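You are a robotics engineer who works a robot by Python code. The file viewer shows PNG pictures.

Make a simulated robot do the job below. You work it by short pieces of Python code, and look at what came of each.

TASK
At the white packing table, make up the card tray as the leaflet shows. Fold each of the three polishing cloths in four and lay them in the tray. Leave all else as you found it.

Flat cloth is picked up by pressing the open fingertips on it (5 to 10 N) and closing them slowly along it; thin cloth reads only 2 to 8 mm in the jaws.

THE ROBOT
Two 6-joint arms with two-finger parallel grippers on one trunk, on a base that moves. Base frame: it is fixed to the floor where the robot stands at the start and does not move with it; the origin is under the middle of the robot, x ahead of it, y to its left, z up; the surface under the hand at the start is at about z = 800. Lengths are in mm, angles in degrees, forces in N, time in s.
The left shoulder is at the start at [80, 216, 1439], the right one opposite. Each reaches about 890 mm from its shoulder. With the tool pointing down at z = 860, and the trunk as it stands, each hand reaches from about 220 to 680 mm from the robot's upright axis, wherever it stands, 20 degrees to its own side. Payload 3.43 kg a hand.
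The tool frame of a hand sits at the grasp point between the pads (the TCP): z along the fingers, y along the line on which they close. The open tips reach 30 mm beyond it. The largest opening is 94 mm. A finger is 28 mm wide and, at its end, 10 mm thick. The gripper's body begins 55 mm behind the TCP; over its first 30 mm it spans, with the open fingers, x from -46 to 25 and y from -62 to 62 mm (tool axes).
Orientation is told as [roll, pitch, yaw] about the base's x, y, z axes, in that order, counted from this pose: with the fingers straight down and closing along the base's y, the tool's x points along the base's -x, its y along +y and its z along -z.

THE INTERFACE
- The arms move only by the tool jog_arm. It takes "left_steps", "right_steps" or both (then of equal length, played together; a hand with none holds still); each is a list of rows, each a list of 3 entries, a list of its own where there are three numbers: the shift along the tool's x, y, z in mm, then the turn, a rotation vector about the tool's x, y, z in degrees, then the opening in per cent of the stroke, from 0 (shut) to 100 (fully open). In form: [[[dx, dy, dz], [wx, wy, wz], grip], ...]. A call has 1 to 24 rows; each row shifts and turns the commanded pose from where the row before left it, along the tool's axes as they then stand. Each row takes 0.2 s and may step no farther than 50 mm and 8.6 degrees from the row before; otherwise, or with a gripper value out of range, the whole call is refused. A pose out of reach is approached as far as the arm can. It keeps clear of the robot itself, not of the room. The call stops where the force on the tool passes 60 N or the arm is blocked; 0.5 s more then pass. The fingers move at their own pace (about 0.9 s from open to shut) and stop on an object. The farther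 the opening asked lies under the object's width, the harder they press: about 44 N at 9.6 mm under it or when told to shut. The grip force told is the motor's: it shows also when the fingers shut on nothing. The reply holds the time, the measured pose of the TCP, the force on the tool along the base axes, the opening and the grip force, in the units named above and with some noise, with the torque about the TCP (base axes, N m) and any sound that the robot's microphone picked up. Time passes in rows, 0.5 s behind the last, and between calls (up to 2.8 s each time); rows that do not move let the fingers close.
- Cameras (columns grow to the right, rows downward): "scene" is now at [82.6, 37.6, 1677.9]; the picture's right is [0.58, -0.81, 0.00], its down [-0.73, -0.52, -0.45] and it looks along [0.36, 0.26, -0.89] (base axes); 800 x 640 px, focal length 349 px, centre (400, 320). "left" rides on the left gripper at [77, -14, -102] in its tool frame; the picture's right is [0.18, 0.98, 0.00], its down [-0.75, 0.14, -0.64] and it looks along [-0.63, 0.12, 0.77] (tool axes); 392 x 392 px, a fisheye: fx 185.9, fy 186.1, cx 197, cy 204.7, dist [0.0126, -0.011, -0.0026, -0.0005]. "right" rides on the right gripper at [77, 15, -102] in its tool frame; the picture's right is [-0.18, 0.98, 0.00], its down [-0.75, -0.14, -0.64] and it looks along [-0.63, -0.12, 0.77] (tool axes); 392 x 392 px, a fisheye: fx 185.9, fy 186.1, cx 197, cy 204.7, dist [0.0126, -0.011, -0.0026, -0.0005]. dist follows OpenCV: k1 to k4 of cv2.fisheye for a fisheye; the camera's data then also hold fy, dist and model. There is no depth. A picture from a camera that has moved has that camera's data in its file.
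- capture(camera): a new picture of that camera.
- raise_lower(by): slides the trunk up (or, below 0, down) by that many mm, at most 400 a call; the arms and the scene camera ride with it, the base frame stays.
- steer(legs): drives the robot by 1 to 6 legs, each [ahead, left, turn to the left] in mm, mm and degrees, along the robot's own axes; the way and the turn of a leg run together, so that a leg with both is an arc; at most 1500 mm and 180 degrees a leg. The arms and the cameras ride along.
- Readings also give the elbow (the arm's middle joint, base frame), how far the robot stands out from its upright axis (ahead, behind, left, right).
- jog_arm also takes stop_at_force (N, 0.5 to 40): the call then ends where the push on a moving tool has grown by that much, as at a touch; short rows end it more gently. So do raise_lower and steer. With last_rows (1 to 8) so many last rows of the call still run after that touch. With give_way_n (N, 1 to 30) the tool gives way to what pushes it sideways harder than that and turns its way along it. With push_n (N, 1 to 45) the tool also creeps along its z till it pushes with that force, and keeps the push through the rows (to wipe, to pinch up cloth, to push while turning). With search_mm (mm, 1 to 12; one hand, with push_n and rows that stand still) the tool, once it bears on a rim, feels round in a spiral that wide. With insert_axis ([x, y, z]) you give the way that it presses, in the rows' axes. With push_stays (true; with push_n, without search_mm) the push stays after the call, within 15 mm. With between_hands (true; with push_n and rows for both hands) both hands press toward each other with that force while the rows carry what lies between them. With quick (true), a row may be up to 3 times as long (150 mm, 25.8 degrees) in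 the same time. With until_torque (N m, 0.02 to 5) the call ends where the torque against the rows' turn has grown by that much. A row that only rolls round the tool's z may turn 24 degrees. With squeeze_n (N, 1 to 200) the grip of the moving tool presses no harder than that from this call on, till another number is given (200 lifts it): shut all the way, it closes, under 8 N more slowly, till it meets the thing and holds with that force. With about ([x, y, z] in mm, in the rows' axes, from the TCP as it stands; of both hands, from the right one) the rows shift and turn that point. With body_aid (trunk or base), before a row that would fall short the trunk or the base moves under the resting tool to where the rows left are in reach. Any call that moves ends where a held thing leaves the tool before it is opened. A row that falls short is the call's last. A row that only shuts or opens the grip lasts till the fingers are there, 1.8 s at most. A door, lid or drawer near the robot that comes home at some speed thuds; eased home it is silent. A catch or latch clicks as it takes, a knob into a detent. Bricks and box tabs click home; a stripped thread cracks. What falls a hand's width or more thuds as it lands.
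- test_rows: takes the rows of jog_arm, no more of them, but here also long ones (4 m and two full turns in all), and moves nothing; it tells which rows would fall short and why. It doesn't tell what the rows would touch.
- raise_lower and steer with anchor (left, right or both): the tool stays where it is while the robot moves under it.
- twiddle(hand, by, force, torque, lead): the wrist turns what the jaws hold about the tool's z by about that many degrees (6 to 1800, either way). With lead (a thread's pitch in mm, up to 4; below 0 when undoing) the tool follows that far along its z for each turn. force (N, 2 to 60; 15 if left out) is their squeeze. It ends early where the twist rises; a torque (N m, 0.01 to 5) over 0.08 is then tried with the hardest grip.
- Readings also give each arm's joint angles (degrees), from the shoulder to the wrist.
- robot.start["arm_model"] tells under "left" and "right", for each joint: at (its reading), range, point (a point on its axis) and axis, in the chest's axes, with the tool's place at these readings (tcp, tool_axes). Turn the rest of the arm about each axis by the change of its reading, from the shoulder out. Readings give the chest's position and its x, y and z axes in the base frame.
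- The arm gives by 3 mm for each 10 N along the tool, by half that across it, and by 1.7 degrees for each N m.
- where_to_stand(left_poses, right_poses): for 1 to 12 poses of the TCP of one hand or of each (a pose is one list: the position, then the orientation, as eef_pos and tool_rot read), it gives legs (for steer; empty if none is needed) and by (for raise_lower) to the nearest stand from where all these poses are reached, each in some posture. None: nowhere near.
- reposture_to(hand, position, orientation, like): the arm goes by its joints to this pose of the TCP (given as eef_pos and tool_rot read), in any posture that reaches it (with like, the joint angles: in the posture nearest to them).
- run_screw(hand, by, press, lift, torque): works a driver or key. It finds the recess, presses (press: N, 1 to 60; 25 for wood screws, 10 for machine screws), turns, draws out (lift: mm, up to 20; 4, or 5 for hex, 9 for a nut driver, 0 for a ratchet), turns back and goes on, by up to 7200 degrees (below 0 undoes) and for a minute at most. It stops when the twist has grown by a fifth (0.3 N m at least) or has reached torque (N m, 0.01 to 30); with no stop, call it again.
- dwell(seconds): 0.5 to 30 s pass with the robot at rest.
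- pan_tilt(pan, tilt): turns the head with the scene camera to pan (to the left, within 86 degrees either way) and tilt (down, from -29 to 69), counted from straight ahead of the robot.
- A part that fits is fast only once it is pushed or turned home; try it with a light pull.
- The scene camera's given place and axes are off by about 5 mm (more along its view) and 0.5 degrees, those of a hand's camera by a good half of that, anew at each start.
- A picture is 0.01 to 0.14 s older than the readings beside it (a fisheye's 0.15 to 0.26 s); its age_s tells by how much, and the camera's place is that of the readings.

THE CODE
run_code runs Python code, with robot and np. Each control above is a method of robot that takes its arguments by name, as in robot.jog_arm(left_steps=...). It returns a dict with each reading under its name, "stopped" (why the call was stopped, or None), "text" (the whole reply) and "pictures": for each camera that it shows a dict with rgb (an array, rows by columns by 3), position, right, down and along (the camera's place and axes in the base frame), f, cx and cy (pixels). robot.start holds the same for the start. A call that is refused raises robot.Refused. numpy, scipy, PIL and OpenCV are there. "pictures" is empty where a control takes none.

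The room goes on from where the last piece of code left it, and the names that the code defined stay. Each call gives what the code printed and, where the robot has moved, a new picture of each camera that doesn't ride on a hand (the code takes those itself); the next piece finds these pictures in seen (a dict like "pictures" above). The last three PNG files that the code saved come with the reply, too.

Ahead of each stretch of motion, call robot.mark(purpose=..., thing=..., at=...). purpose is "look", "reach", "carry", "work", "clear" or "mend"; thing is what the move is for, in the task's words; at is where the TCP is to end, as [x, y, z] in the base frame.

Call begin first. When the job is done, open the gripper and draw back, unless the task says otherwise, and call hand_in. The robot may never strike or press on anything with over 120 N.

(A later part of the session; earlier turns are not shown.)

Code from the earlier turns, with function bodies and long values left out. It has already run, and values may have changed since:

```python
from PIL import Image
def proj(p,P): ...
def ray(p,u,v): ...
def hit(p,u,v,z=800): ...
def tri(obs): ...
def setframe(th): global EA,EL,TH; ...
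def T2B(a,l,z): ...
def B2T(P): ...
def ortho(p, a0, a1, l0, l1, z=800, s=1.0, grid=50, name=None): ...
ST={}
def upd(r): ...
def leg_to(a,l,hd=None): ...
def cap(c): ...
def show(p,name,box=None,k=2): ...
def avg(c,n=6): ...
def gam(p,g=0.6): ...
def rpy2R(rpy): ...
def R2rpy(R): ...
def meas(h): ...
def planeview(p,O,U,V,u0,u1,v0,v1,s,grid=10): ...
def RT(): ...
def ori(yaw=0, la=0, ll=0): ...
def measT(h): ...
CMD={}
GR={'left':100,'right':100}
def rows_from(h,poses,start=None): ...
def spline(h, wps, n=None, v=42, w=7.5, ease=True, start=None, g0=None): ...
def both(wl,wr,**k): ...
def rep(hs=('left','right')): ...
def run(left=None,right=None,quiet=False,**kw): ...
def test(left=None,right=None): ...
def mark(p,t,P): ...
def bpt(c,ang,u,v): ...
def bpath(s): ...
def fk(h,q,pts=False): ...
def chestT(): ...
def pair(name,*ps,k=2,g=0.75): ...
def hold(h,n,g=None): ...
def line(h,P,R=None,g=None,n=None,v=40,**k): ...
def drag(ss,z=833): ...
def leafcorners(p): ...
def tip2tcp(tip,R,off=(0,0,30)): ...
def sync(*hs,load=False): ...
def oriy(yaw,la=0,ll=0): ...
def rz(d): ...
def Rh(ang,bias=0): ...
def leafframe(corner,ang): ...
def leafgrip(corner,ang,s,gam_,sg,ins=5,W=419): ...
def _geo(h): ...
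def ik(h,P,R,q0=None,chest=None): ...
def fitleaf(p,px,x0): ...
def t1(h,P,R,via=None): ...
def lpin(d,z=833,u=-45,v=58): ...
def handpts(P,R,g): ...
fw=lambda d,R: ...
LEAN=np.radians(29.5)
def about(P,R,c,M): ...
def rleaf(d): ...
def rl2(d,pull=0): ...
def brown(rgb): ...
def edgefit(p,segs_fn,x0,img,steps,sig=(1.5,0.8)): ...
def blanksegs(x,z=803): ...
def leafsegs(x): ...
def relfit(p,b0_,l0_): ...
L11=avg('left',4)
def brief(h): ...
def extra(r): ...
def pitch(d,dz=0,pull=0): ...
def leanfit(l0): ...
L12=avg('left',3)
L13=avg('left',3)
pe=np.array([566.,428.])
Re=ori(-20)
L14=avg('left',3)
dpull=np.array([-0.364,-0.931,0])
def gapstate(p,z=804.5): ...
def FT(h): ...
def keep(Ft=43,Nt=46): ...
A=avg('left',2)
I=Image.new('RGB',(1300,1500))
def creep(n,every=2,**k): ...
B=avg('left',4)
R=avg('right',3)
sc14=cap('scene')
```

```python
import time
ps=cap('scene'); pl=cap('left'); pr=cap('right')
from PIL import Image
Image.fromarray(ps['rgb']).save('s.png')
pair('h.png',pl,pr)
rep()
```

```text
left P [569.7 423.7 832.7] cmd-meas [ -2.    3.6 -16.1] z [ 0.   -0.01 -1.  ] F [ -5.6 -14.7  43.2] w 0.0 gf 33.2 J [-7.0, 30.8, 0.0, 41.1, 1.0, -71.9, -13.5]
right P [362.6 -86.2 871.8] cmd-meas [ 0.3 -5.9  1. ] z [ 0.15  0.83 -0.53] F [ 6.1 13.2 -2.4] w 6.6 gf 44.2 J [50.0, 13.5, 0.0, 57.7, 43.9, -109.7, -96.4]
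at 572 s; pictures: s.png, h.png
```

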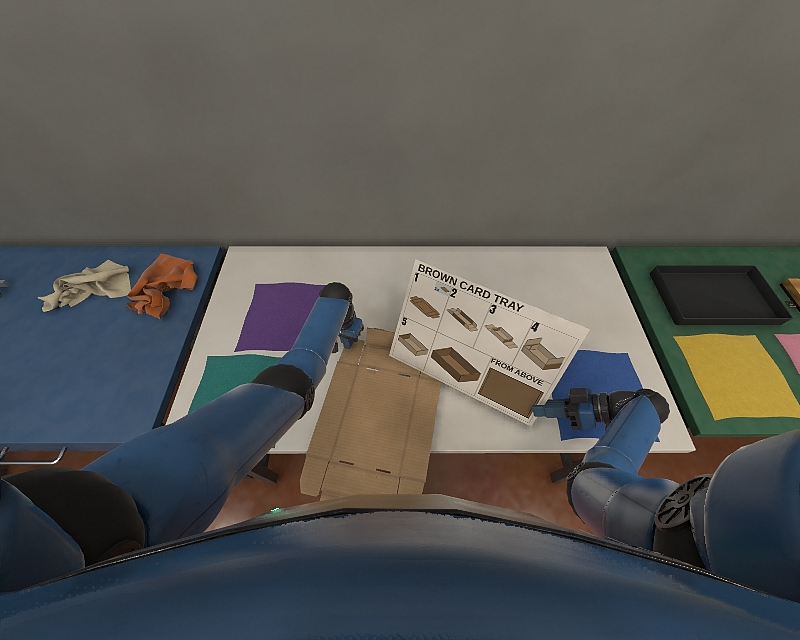

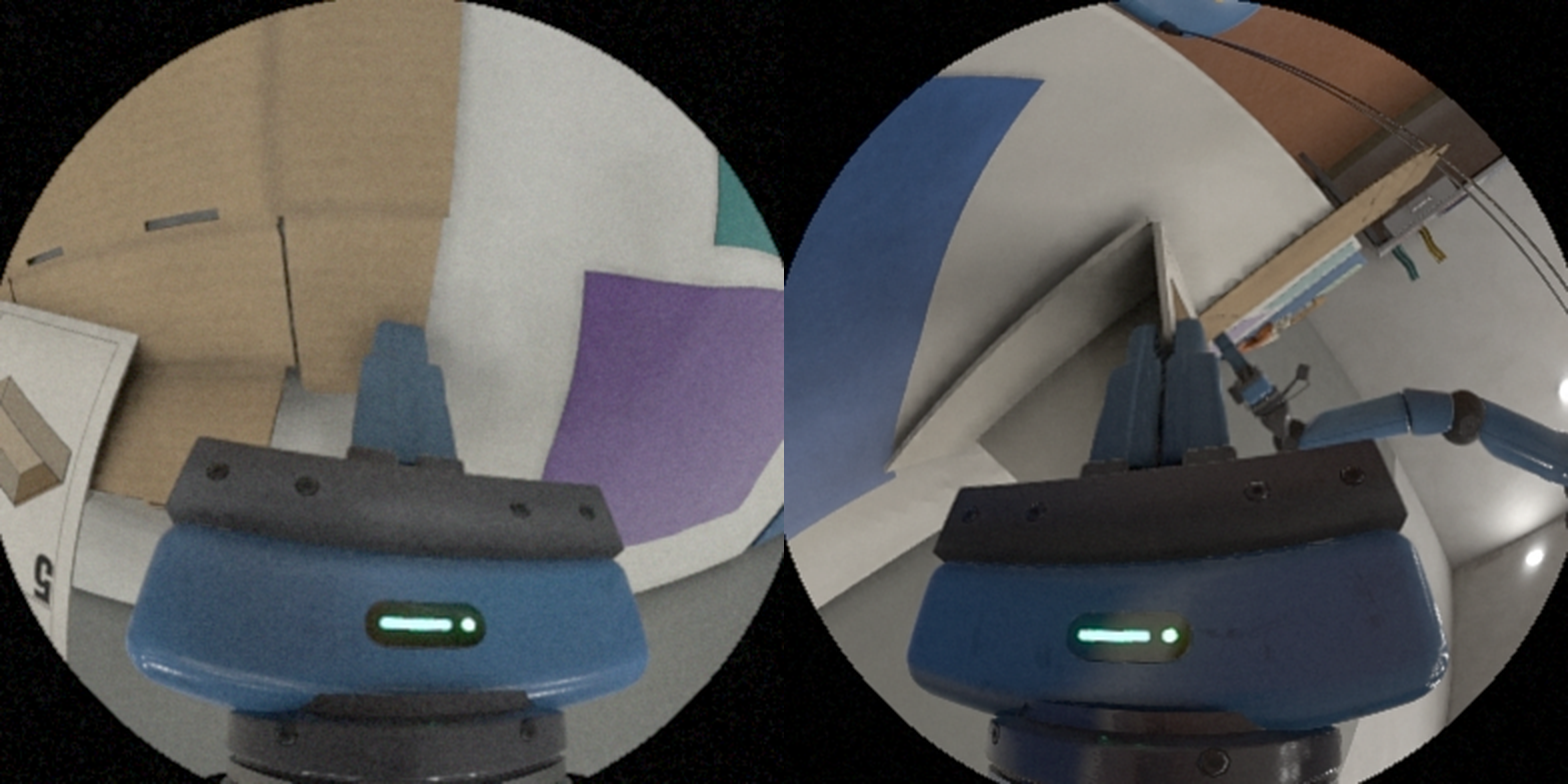

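```python
ps=avg('scene',8); pl=avg('left',8); pr=avg('right',8)
show(ps,'s.png',(320,290,480,420),6)
show(pl,'l.png',(0,80,200,300),5)
show(pr,'r.png',(120,60,340,240),5)
print(dpull,pe,Re,LEAN)
```

```text
[-0.364 -0.931  0.   ] [566. 428.] [[-0.93969262  0.34202014  0.        ]
 [ 0.34202014  0.93969262  0.        ]
 [ 0.          0.         -1.        ]] 0.5148721293383273
at 587 s; pictures: s.png, l.png, r.png
```

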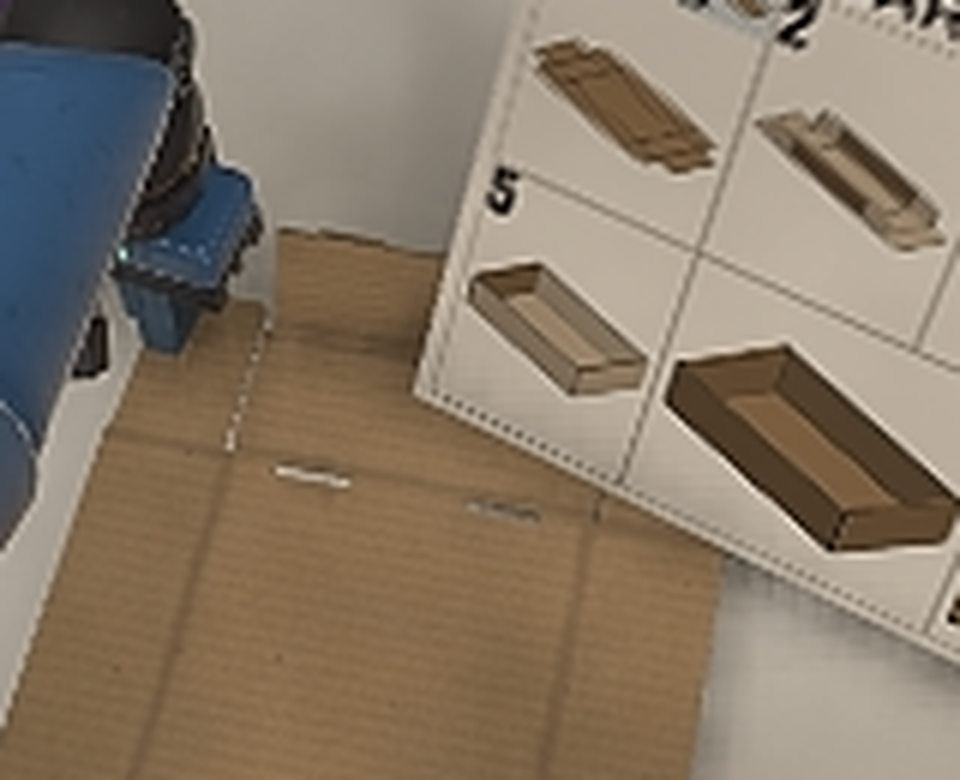

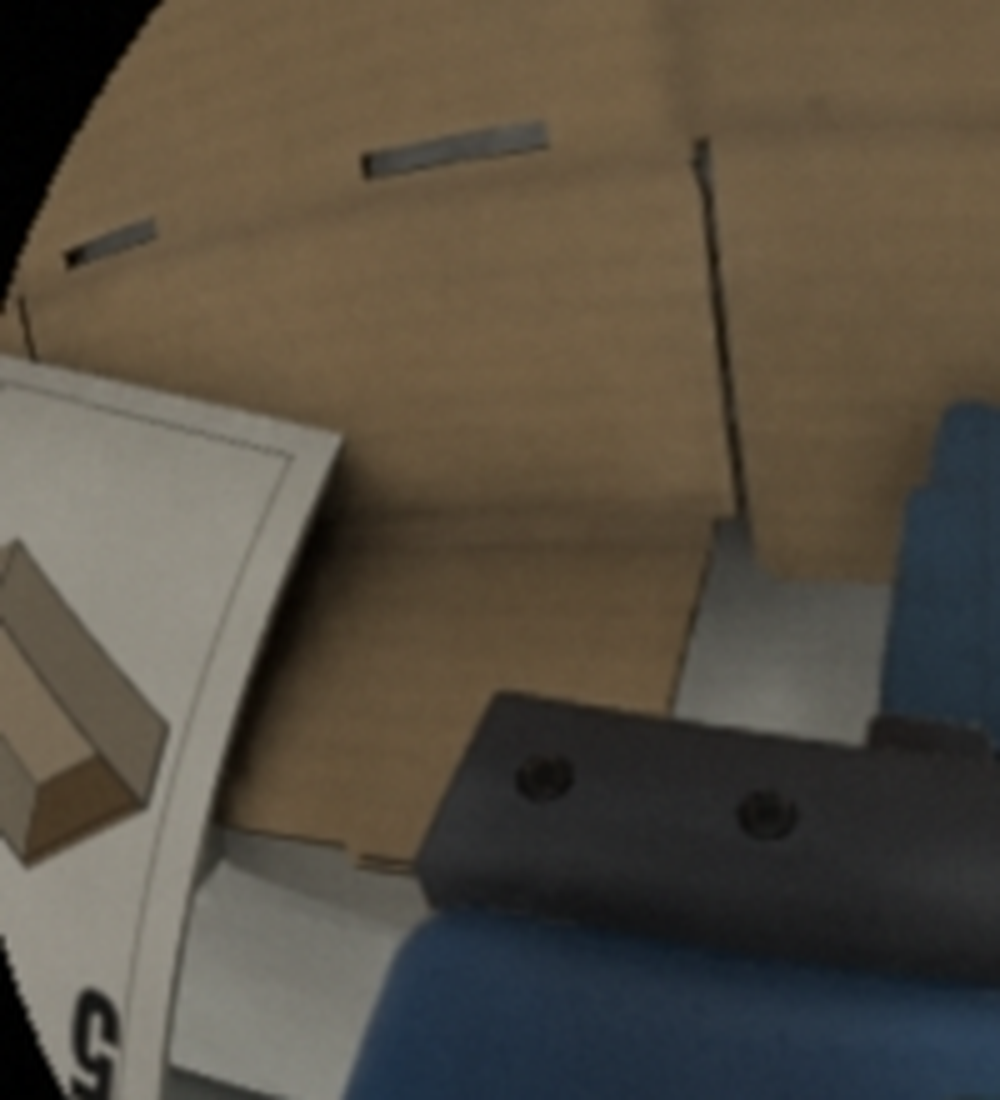

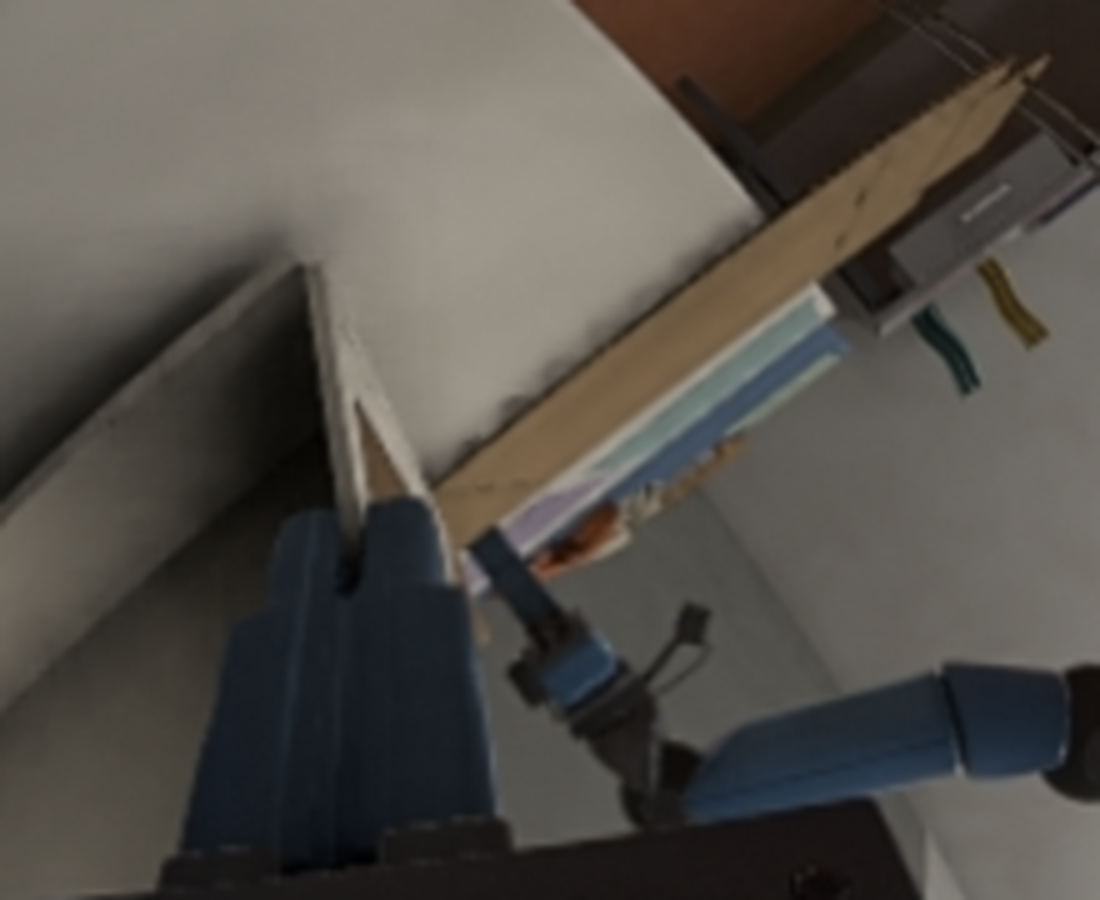

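```python
mark('mend','leaflet (free the blank from its stand)',measT('right')[0]+dpull*14)
P0=measT('right')[0]; L0=measT('left')[0]
r=run(None,line('right',CMD['right'][0]+dpull*14,n=5)+[(CMD['right'][0]+dpull*14,CMD['right'][1],GR['right'])]*3)
print(measT('right')[0]-P0, measT('left')[0]-L0); rep()
pair('h.png',cap('left'),cap('right'))
```

```text
right P [359.2 -90.7 869.8] cmd-meas [ -1.4 -14.5   3. ] z [ 0.15  0.84 -0.52] F [13.3 31.2 -7.1] w 2.8 gf 44.2 J [51.0, 14.8, 0.0, 54.7, 43.3, -110.2, -97.7]
[-3.39586663 -4.45399706 -2.        ] [ 0.49997527  0.00497321 -0.1       ]
left P [570.2 423.7 832.6] cmd-meas [ -2.5   3.6 -16. ] z [ 0.   -0.02 -1.  ] F [ -6.5 -18.2  45. ] w 0.0 gf 34.1 J [-7.1, 30.7, 0.0, 41.3, 1.1, -72.1, -13.7]
right P [359.2 -90.7 869.8] cmd-meas [ -1.4 -14.5   3. ] z [ 0.15  0.84 -0.52] F [13.3 31.2 -7.1] w 2.8 gf 44.2 J [51.0, 14.8, 0.0, 54.7, 43.3, -110.2, -97.7]
at 591 s; pictures: scene, h.png
```

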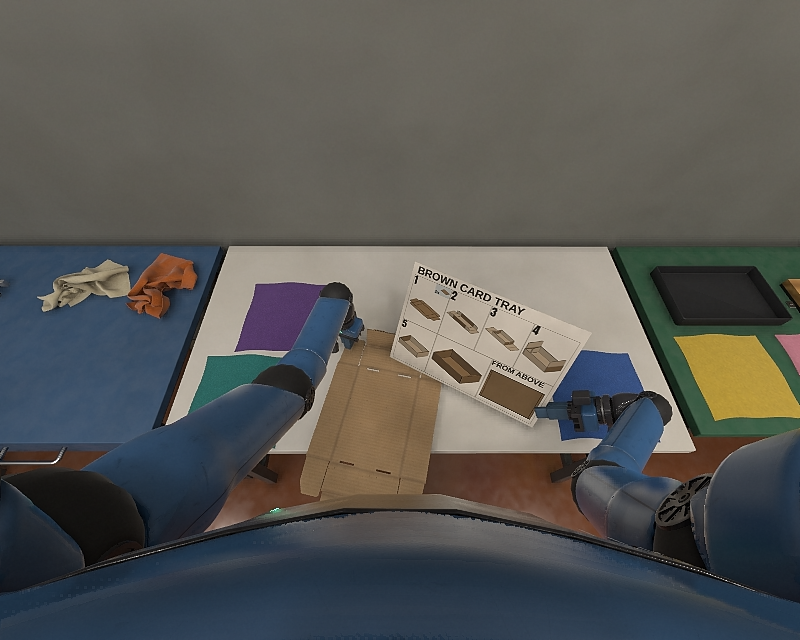

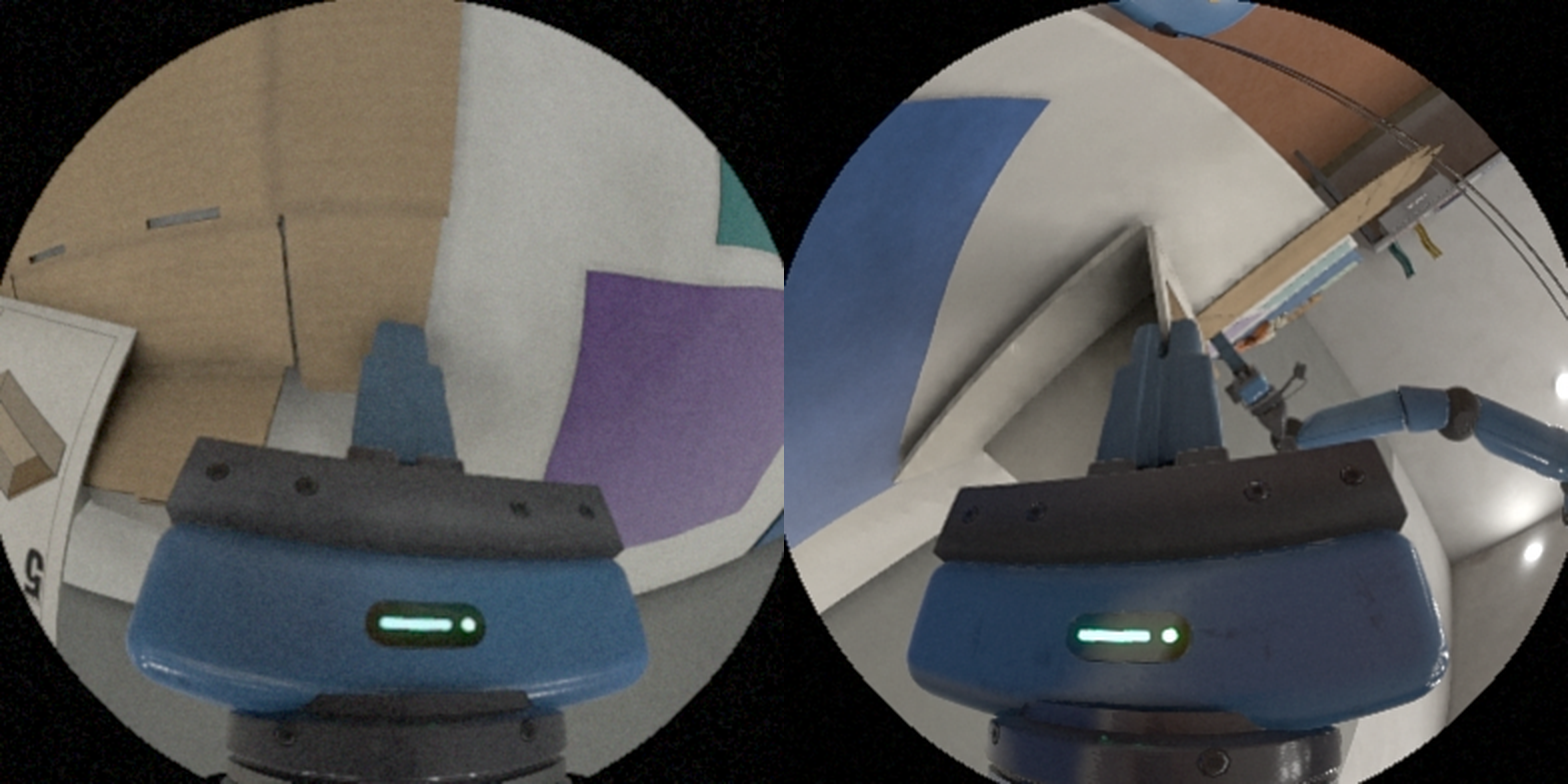

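```python
ps=cap('scene')
ortho(ps,200,760,-250,560,z=803,s=1.3,name='o.png')
```

```text
at 593 s; pictures: o.png
```

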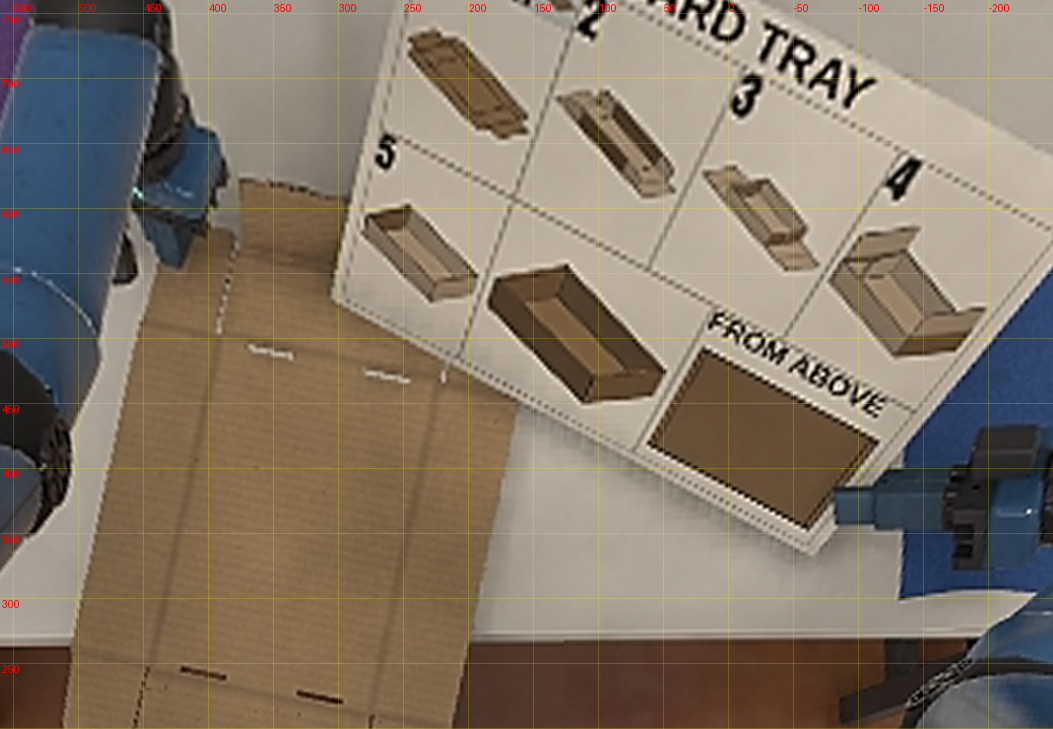

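```python
ps=avg('scene',5); pl=avg('left',6)
show(gam(ps,.8),'s.png',(350,315,430,385),13)
show(gam(pl,.7),'l.png',(20,140,170,280),7)
A=ortho(gam(ps,.8),470,650,240,460,z=803,s=3.5,grid=20); B=ortho(gam(pl,.7),470,650,240,460,z=803,s=3.5,grid=20)
I=Image.new('RGB',(A.width*2,A.height)); I.paste(A,(0,0)); I.paste(B,(A.width,0)); I.save('o.png')
print(B2T(ps['position']),B2T(pl['position']))
```

```text
[  84.88048321  271.42568406 1706.72      ] [492.19658    438.12393632 934.6       ]
at 601 s; pictures: s.png, l.png, o.png
```

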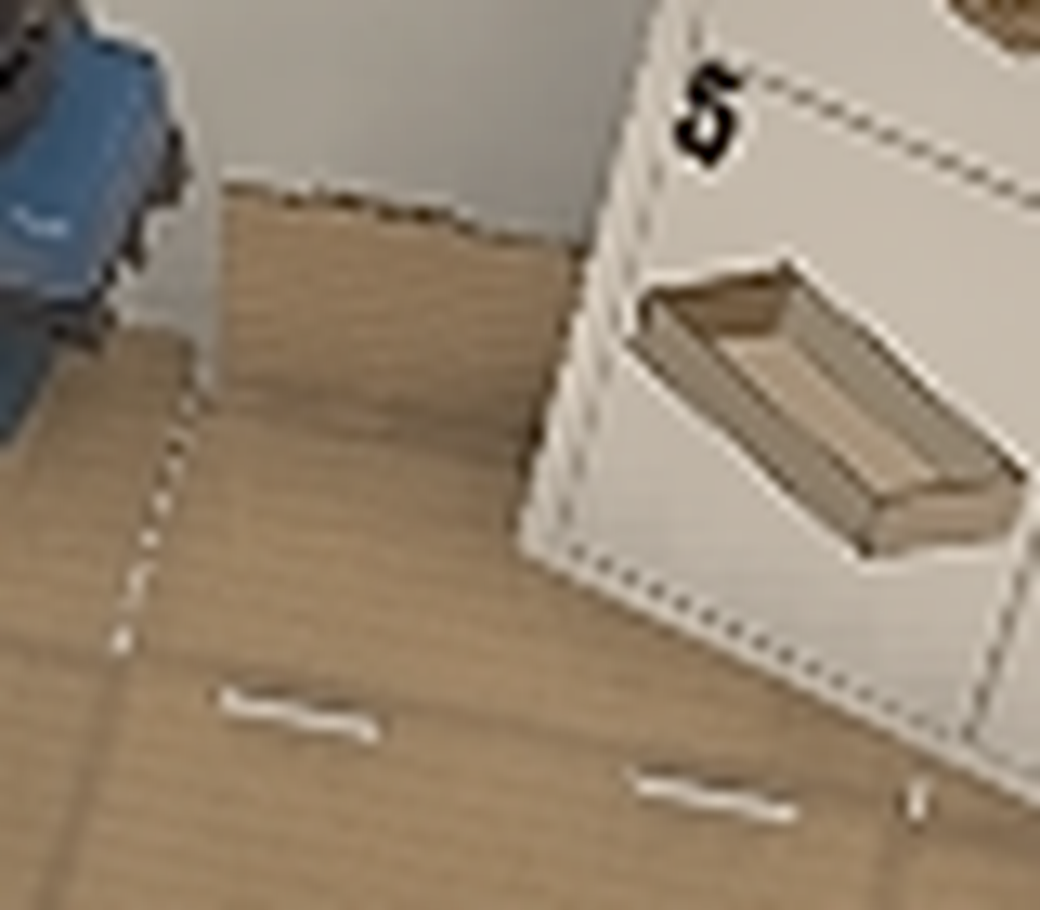

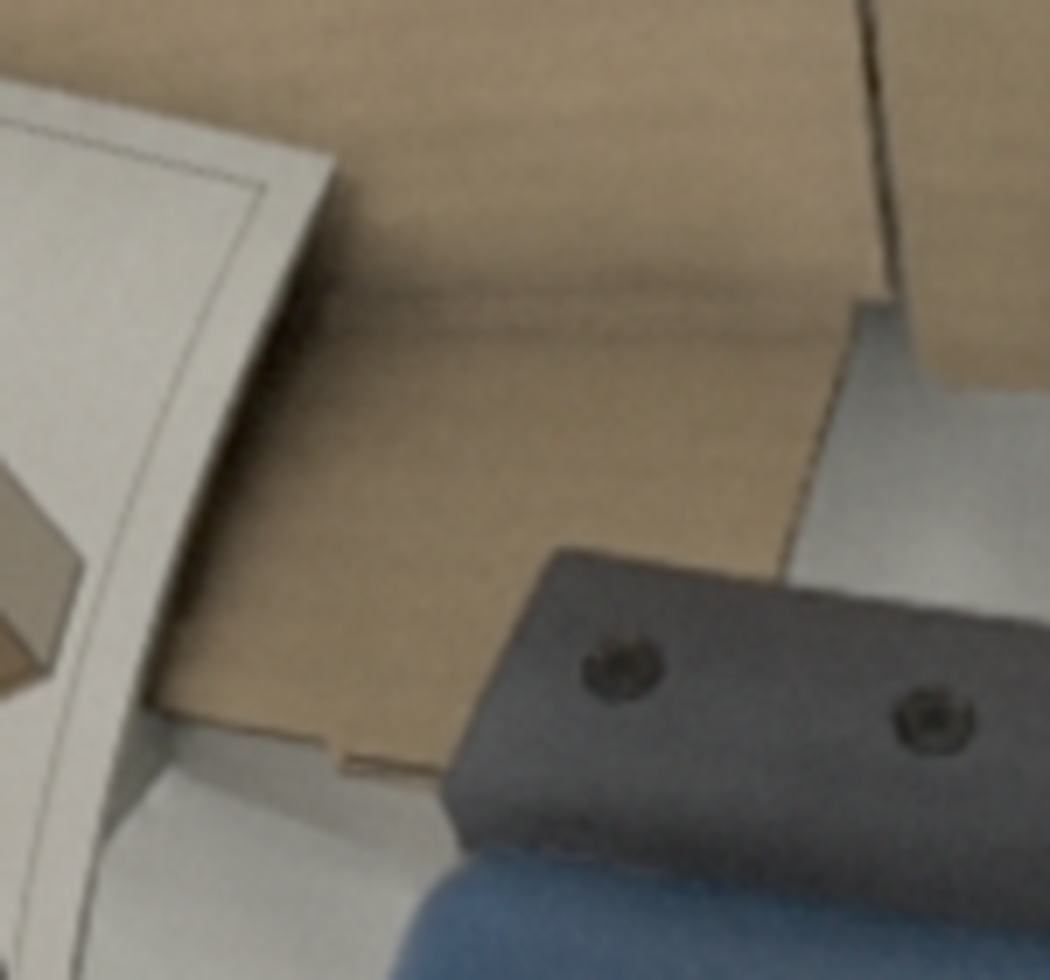

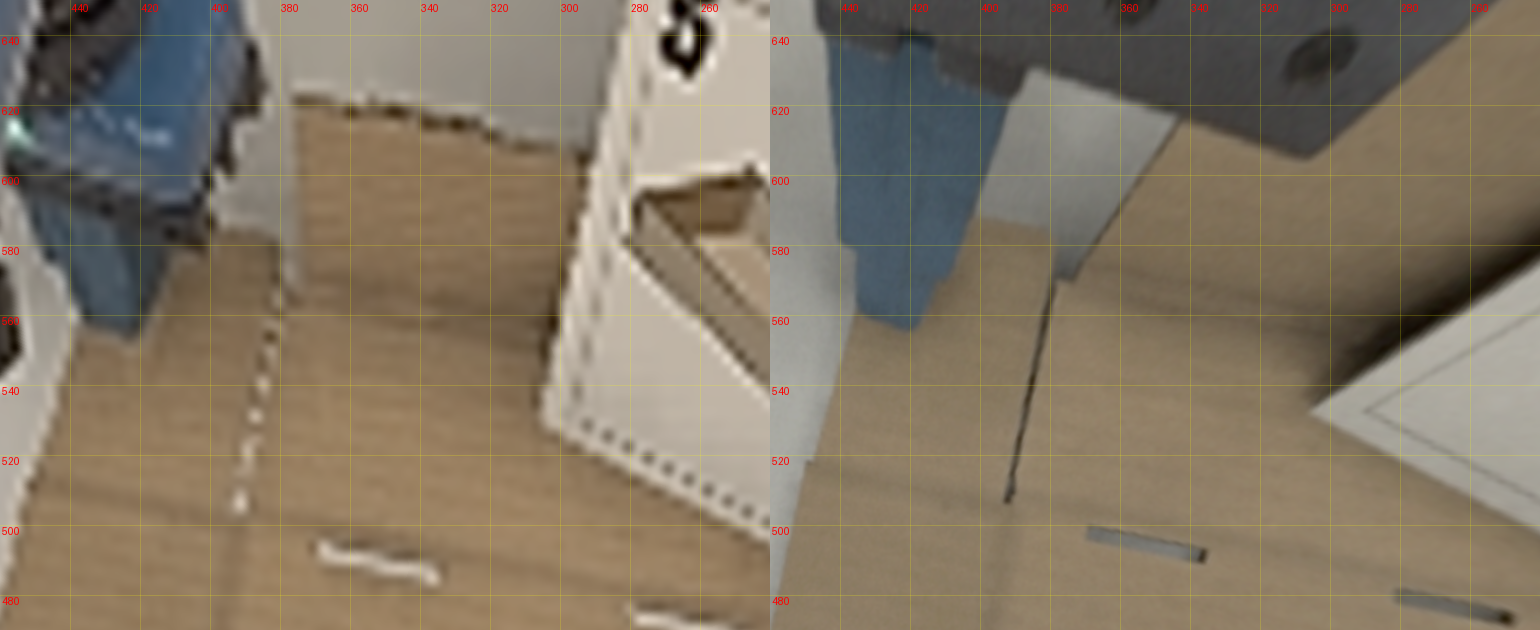

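```python
def t2(us,vs,ul,vl):
    X,e=tri([(ps,350+us/13-0.5,315+vs/13-0.5),(pl,20+ul/7-0.5,140+vl/7-0.5)]); return B2T(X).round(1),np.round(e,1)
print('tab right end',t2(462,222,335,745))
print('leaf corner',t2(518,548,335,158))
print('spine left',t2(215,405,855,302))
print('ear tip',t2(192,335,925,388))
print(relfit(ps,[375,330,-11.3],[530,305,-28.2,29.5]))
```

```text
tab right end (array([577. , 317.2, 864.9]), array([0.3, 0.3]))
leaf corner (array([531.4, 305.4, 801.9]), array([1.2, 1.2]))
spine left (array([566. , 374.7, 805.1]), array([2., 2.]))
ear tip (array([580.3, 380.4, 807.9]), array([0.2, 0.2]))
[374.3 329.6 -12.6] [528.5 306.8 -27.8  27.3] rel 15.2 corner u,v 155.4 11.3
(array([374.30655803, 329.57880269, -12.57232331]), array([528.45091747, 306.80769372, -27.77936654,  27.30108888]))
at 601 s; pictures: none, as the robot has not moved
```

```python
A=ortho(gam(pl,.7),480,600,250,410,z=803,s=5,grid=10)
r=upd(robot.dwell(seconds=20)); rep(); print(extra(r))
pl2=avg('left',4); ps2=cap('scene')
B=ortho(gam(pl2,.7),480,600,250,410,z=803,s=5,grid=10)
I=Image.new('RGB',(A.width*2,A.height)); I.paste(A,(0,0)); I.paste(B,(A.width,0)); I.save('o.png')
relfit(ps2,[375,330,-11.3],[530,305,-28.2,28])
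pair('h.png',pl2,cap('right'))
```

```text
left P [569.6 422.  832.6] cmd-meas [ -1.9   5.3 -16. ] z [ 0.   -0.02 -1.  ] F [ -6.4 -19.   44.4] w 0.0 gf 33.9 J [-7.1, 30.8, 0.0, 41.2, 1.3, -71.9, -13.6]
right P [357.8 -96.  871.2] cmd-meas [ 0.1 -9.1  1.6] z [ 0.15  0.84 -0.52] F [ 8.9 21.2 -5.3] w 2.4 gf 44.0 J [51.5, 15.2, 0.0, 54.4, 43.2, -110.6, -98.1]
[]
[375.7 329.9 -12.9] [523.6 306.9 -27.   27.5] rel 14.1 corner u,v 149.3 10.6
at 628 s; pictures: scene, o.png, h.png
```

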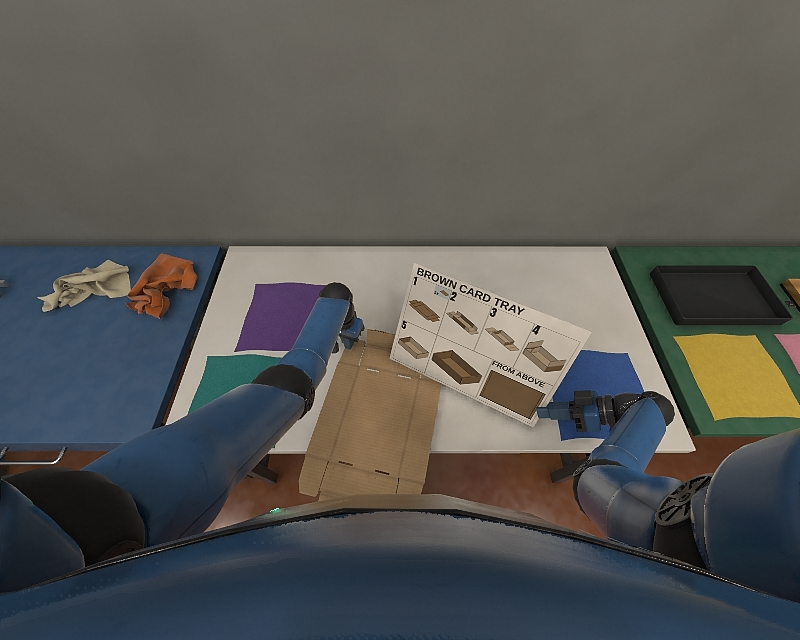

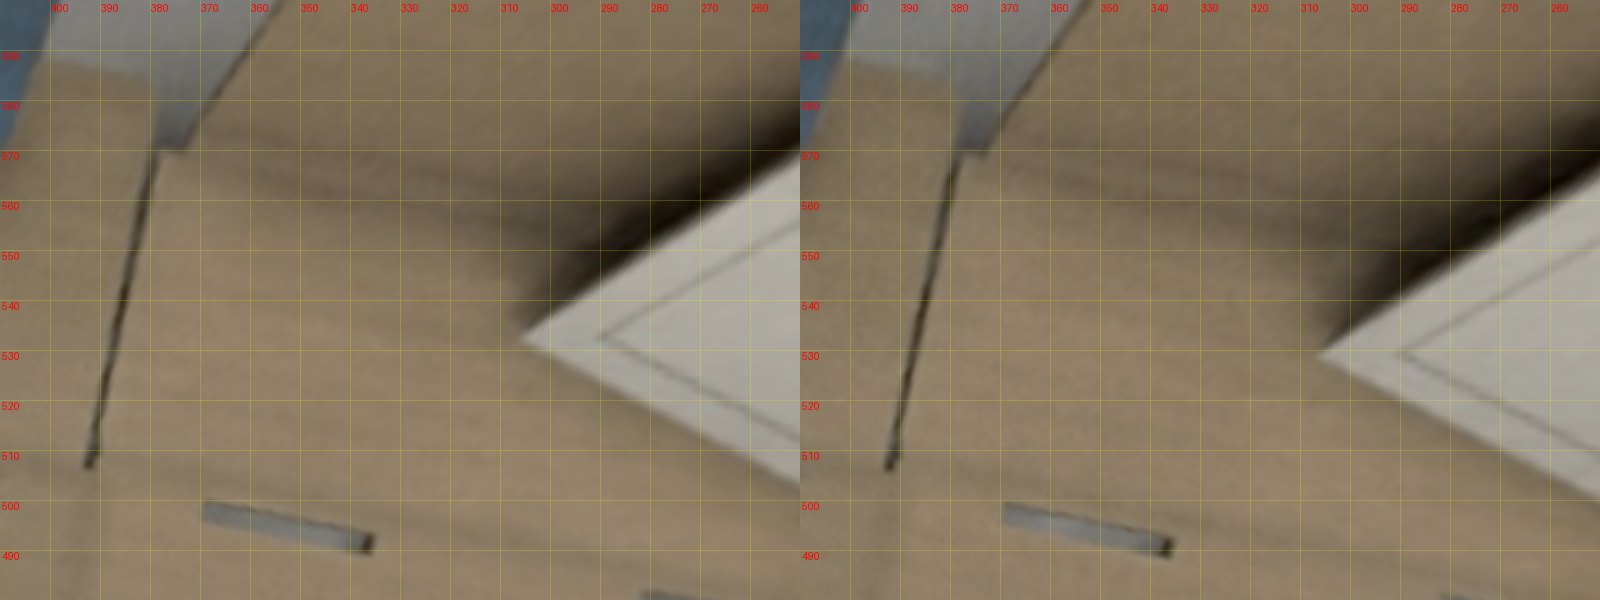

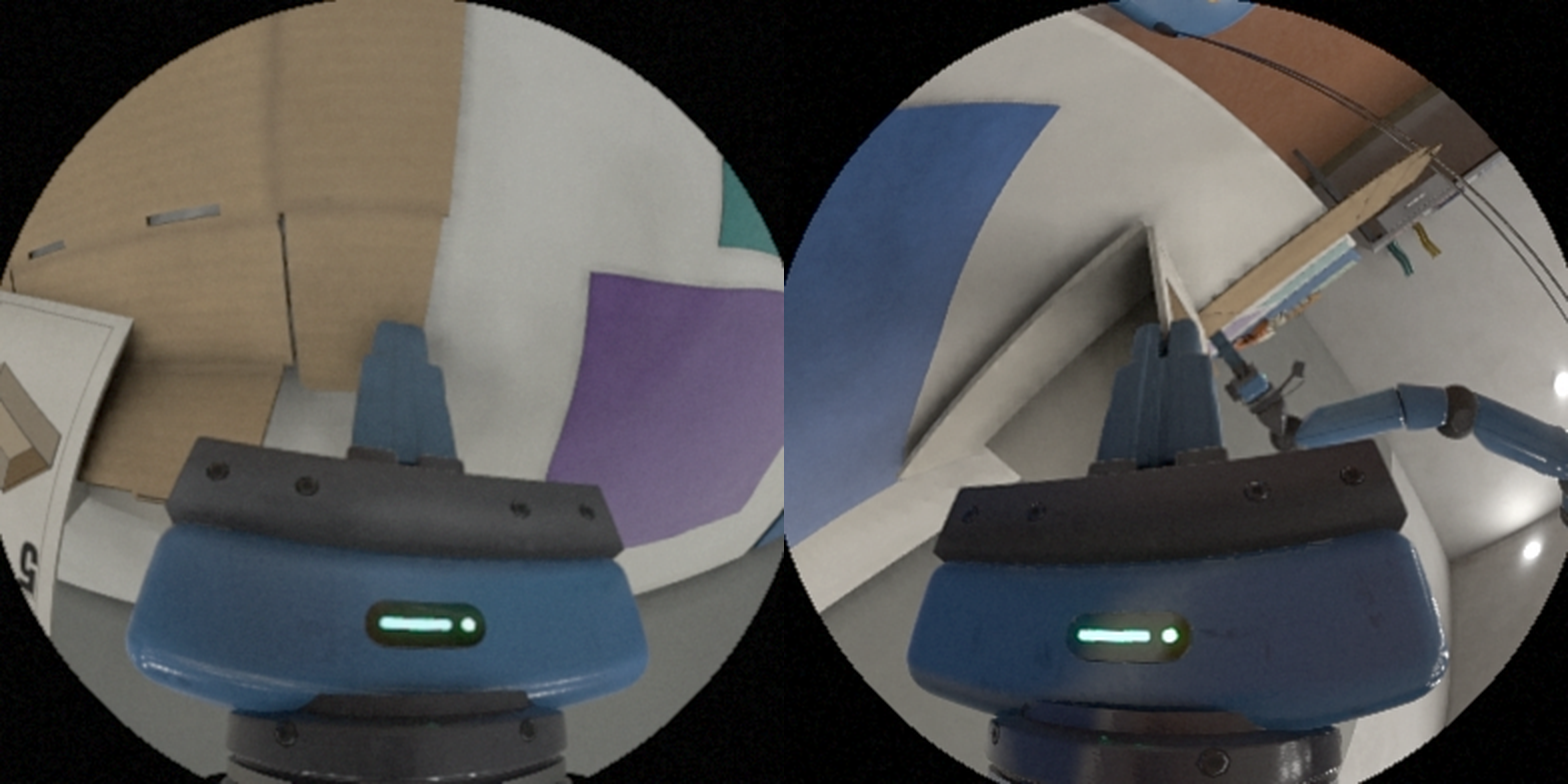

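```python
LEAN=np.radians(27.5)
O,eL,e2,nb=leafframe([529,306,803],-27)
pl3=avg('left',8)
A=planeview(gam(pl3,.7),O,-eL,-e2,-20,200,-60,25,7,grid=10)
B=planeview(gam(ps2,.8),O+[-5,0,0],-eL,-e2,-20,440,-60,25,3.35,grid=20)
I=Image.new('RGB',(A.width,A.height+B.height)); I.paste(A,(0,0)); I.paste(B,(0,A.height)); I.save('o.png')
pr3=avg('right',8)
show(gam(pr3,.45),'r.png',(90,100,230,240),8)
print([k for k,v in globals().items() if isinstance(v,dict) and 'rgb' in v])
```

```text
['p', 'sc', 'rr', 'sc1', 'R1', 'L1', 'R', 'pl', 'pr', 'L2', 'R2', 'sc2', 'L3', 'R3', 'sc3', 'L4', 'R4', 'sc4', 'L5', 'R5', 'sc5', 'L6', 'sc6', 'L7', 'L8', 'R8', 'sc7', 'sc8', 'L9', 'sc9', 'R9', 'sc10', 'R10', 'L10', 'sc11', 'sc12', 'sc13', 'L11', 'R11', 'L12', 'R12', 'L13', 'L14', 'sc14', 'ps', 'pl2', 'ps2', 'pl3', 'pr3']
at 638 s; pictures: o.png, r.png
```

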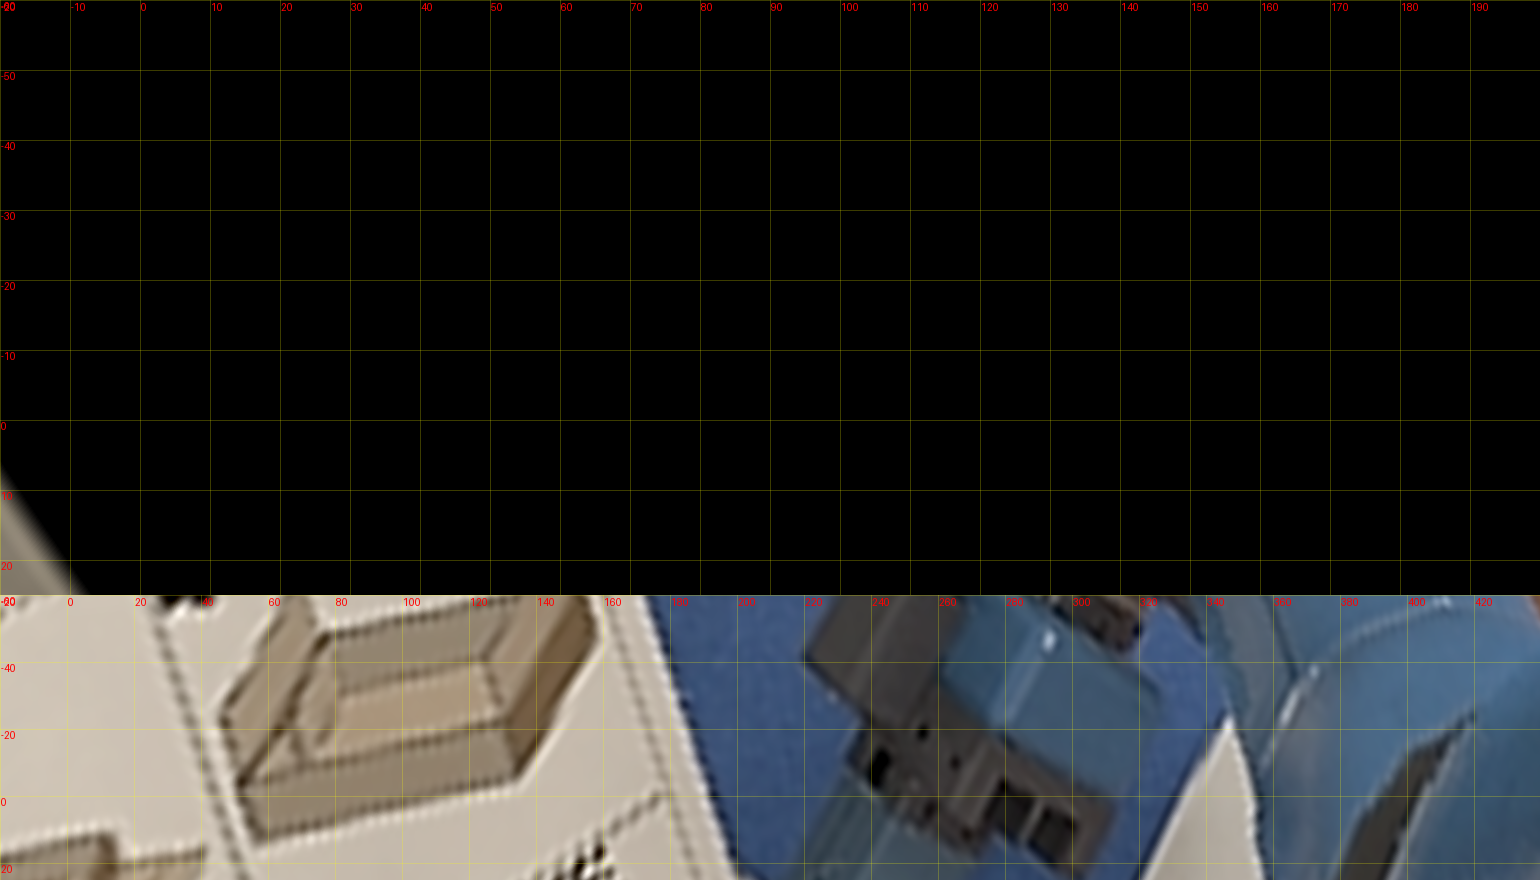

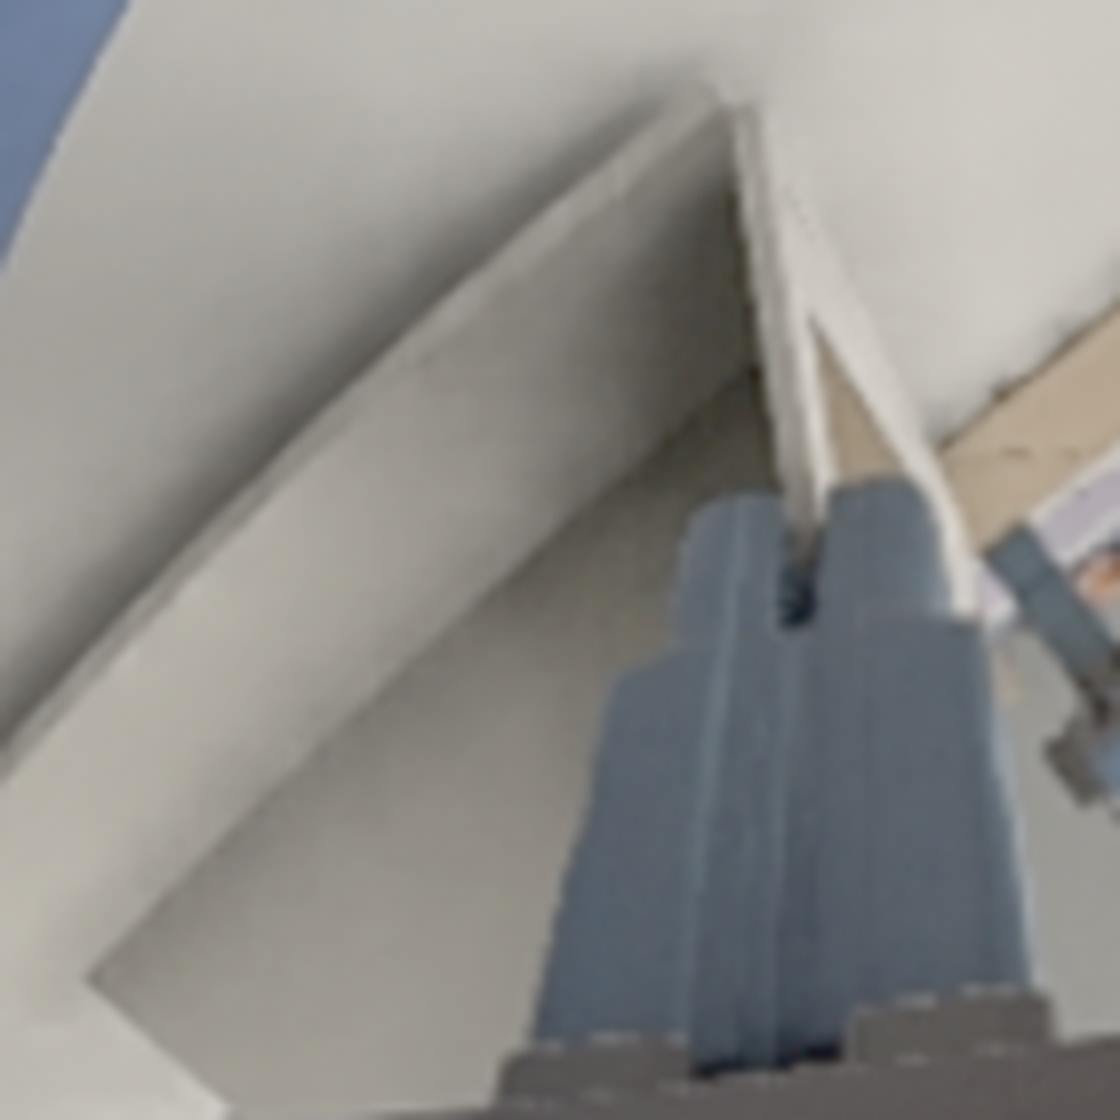

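```python
def pvT(p,O,U,V,*a,**k): return planeview(p,RT()@np.asarray(O,float),RT()@U,RT()@V,*a,**k)
A=pvT(gam(pl3,.7),O,-eL,-e2,-20,200,-60,25,7,grid=10)
B=pvT(gam(ps2,.8),O+[-5,0,0],-eL,-e2,-20,440,-60,25,3.35,grid=20)
I=Image.new('RGB',(A.width,A.height+B.height)); I.paste(A,(0,0)); I.paste(B,(0,A.height)); I.save('o.png')
ims=[Image.fromarray(gam(q,.7)['rgb']).crop((0,100,200,300)).resize((500,500),Image.LANCZOS) for q in (L11,L12,L13,L14,pl,pl3)]
I=Image.new('RGB',(1500,1000))
for i,m in enumerate(ims): I.paste(m,(500*(i%3),500*(i//3)))
I.save('l.png')
```

```text
at 638 s; pictures: o.png, l.png
```

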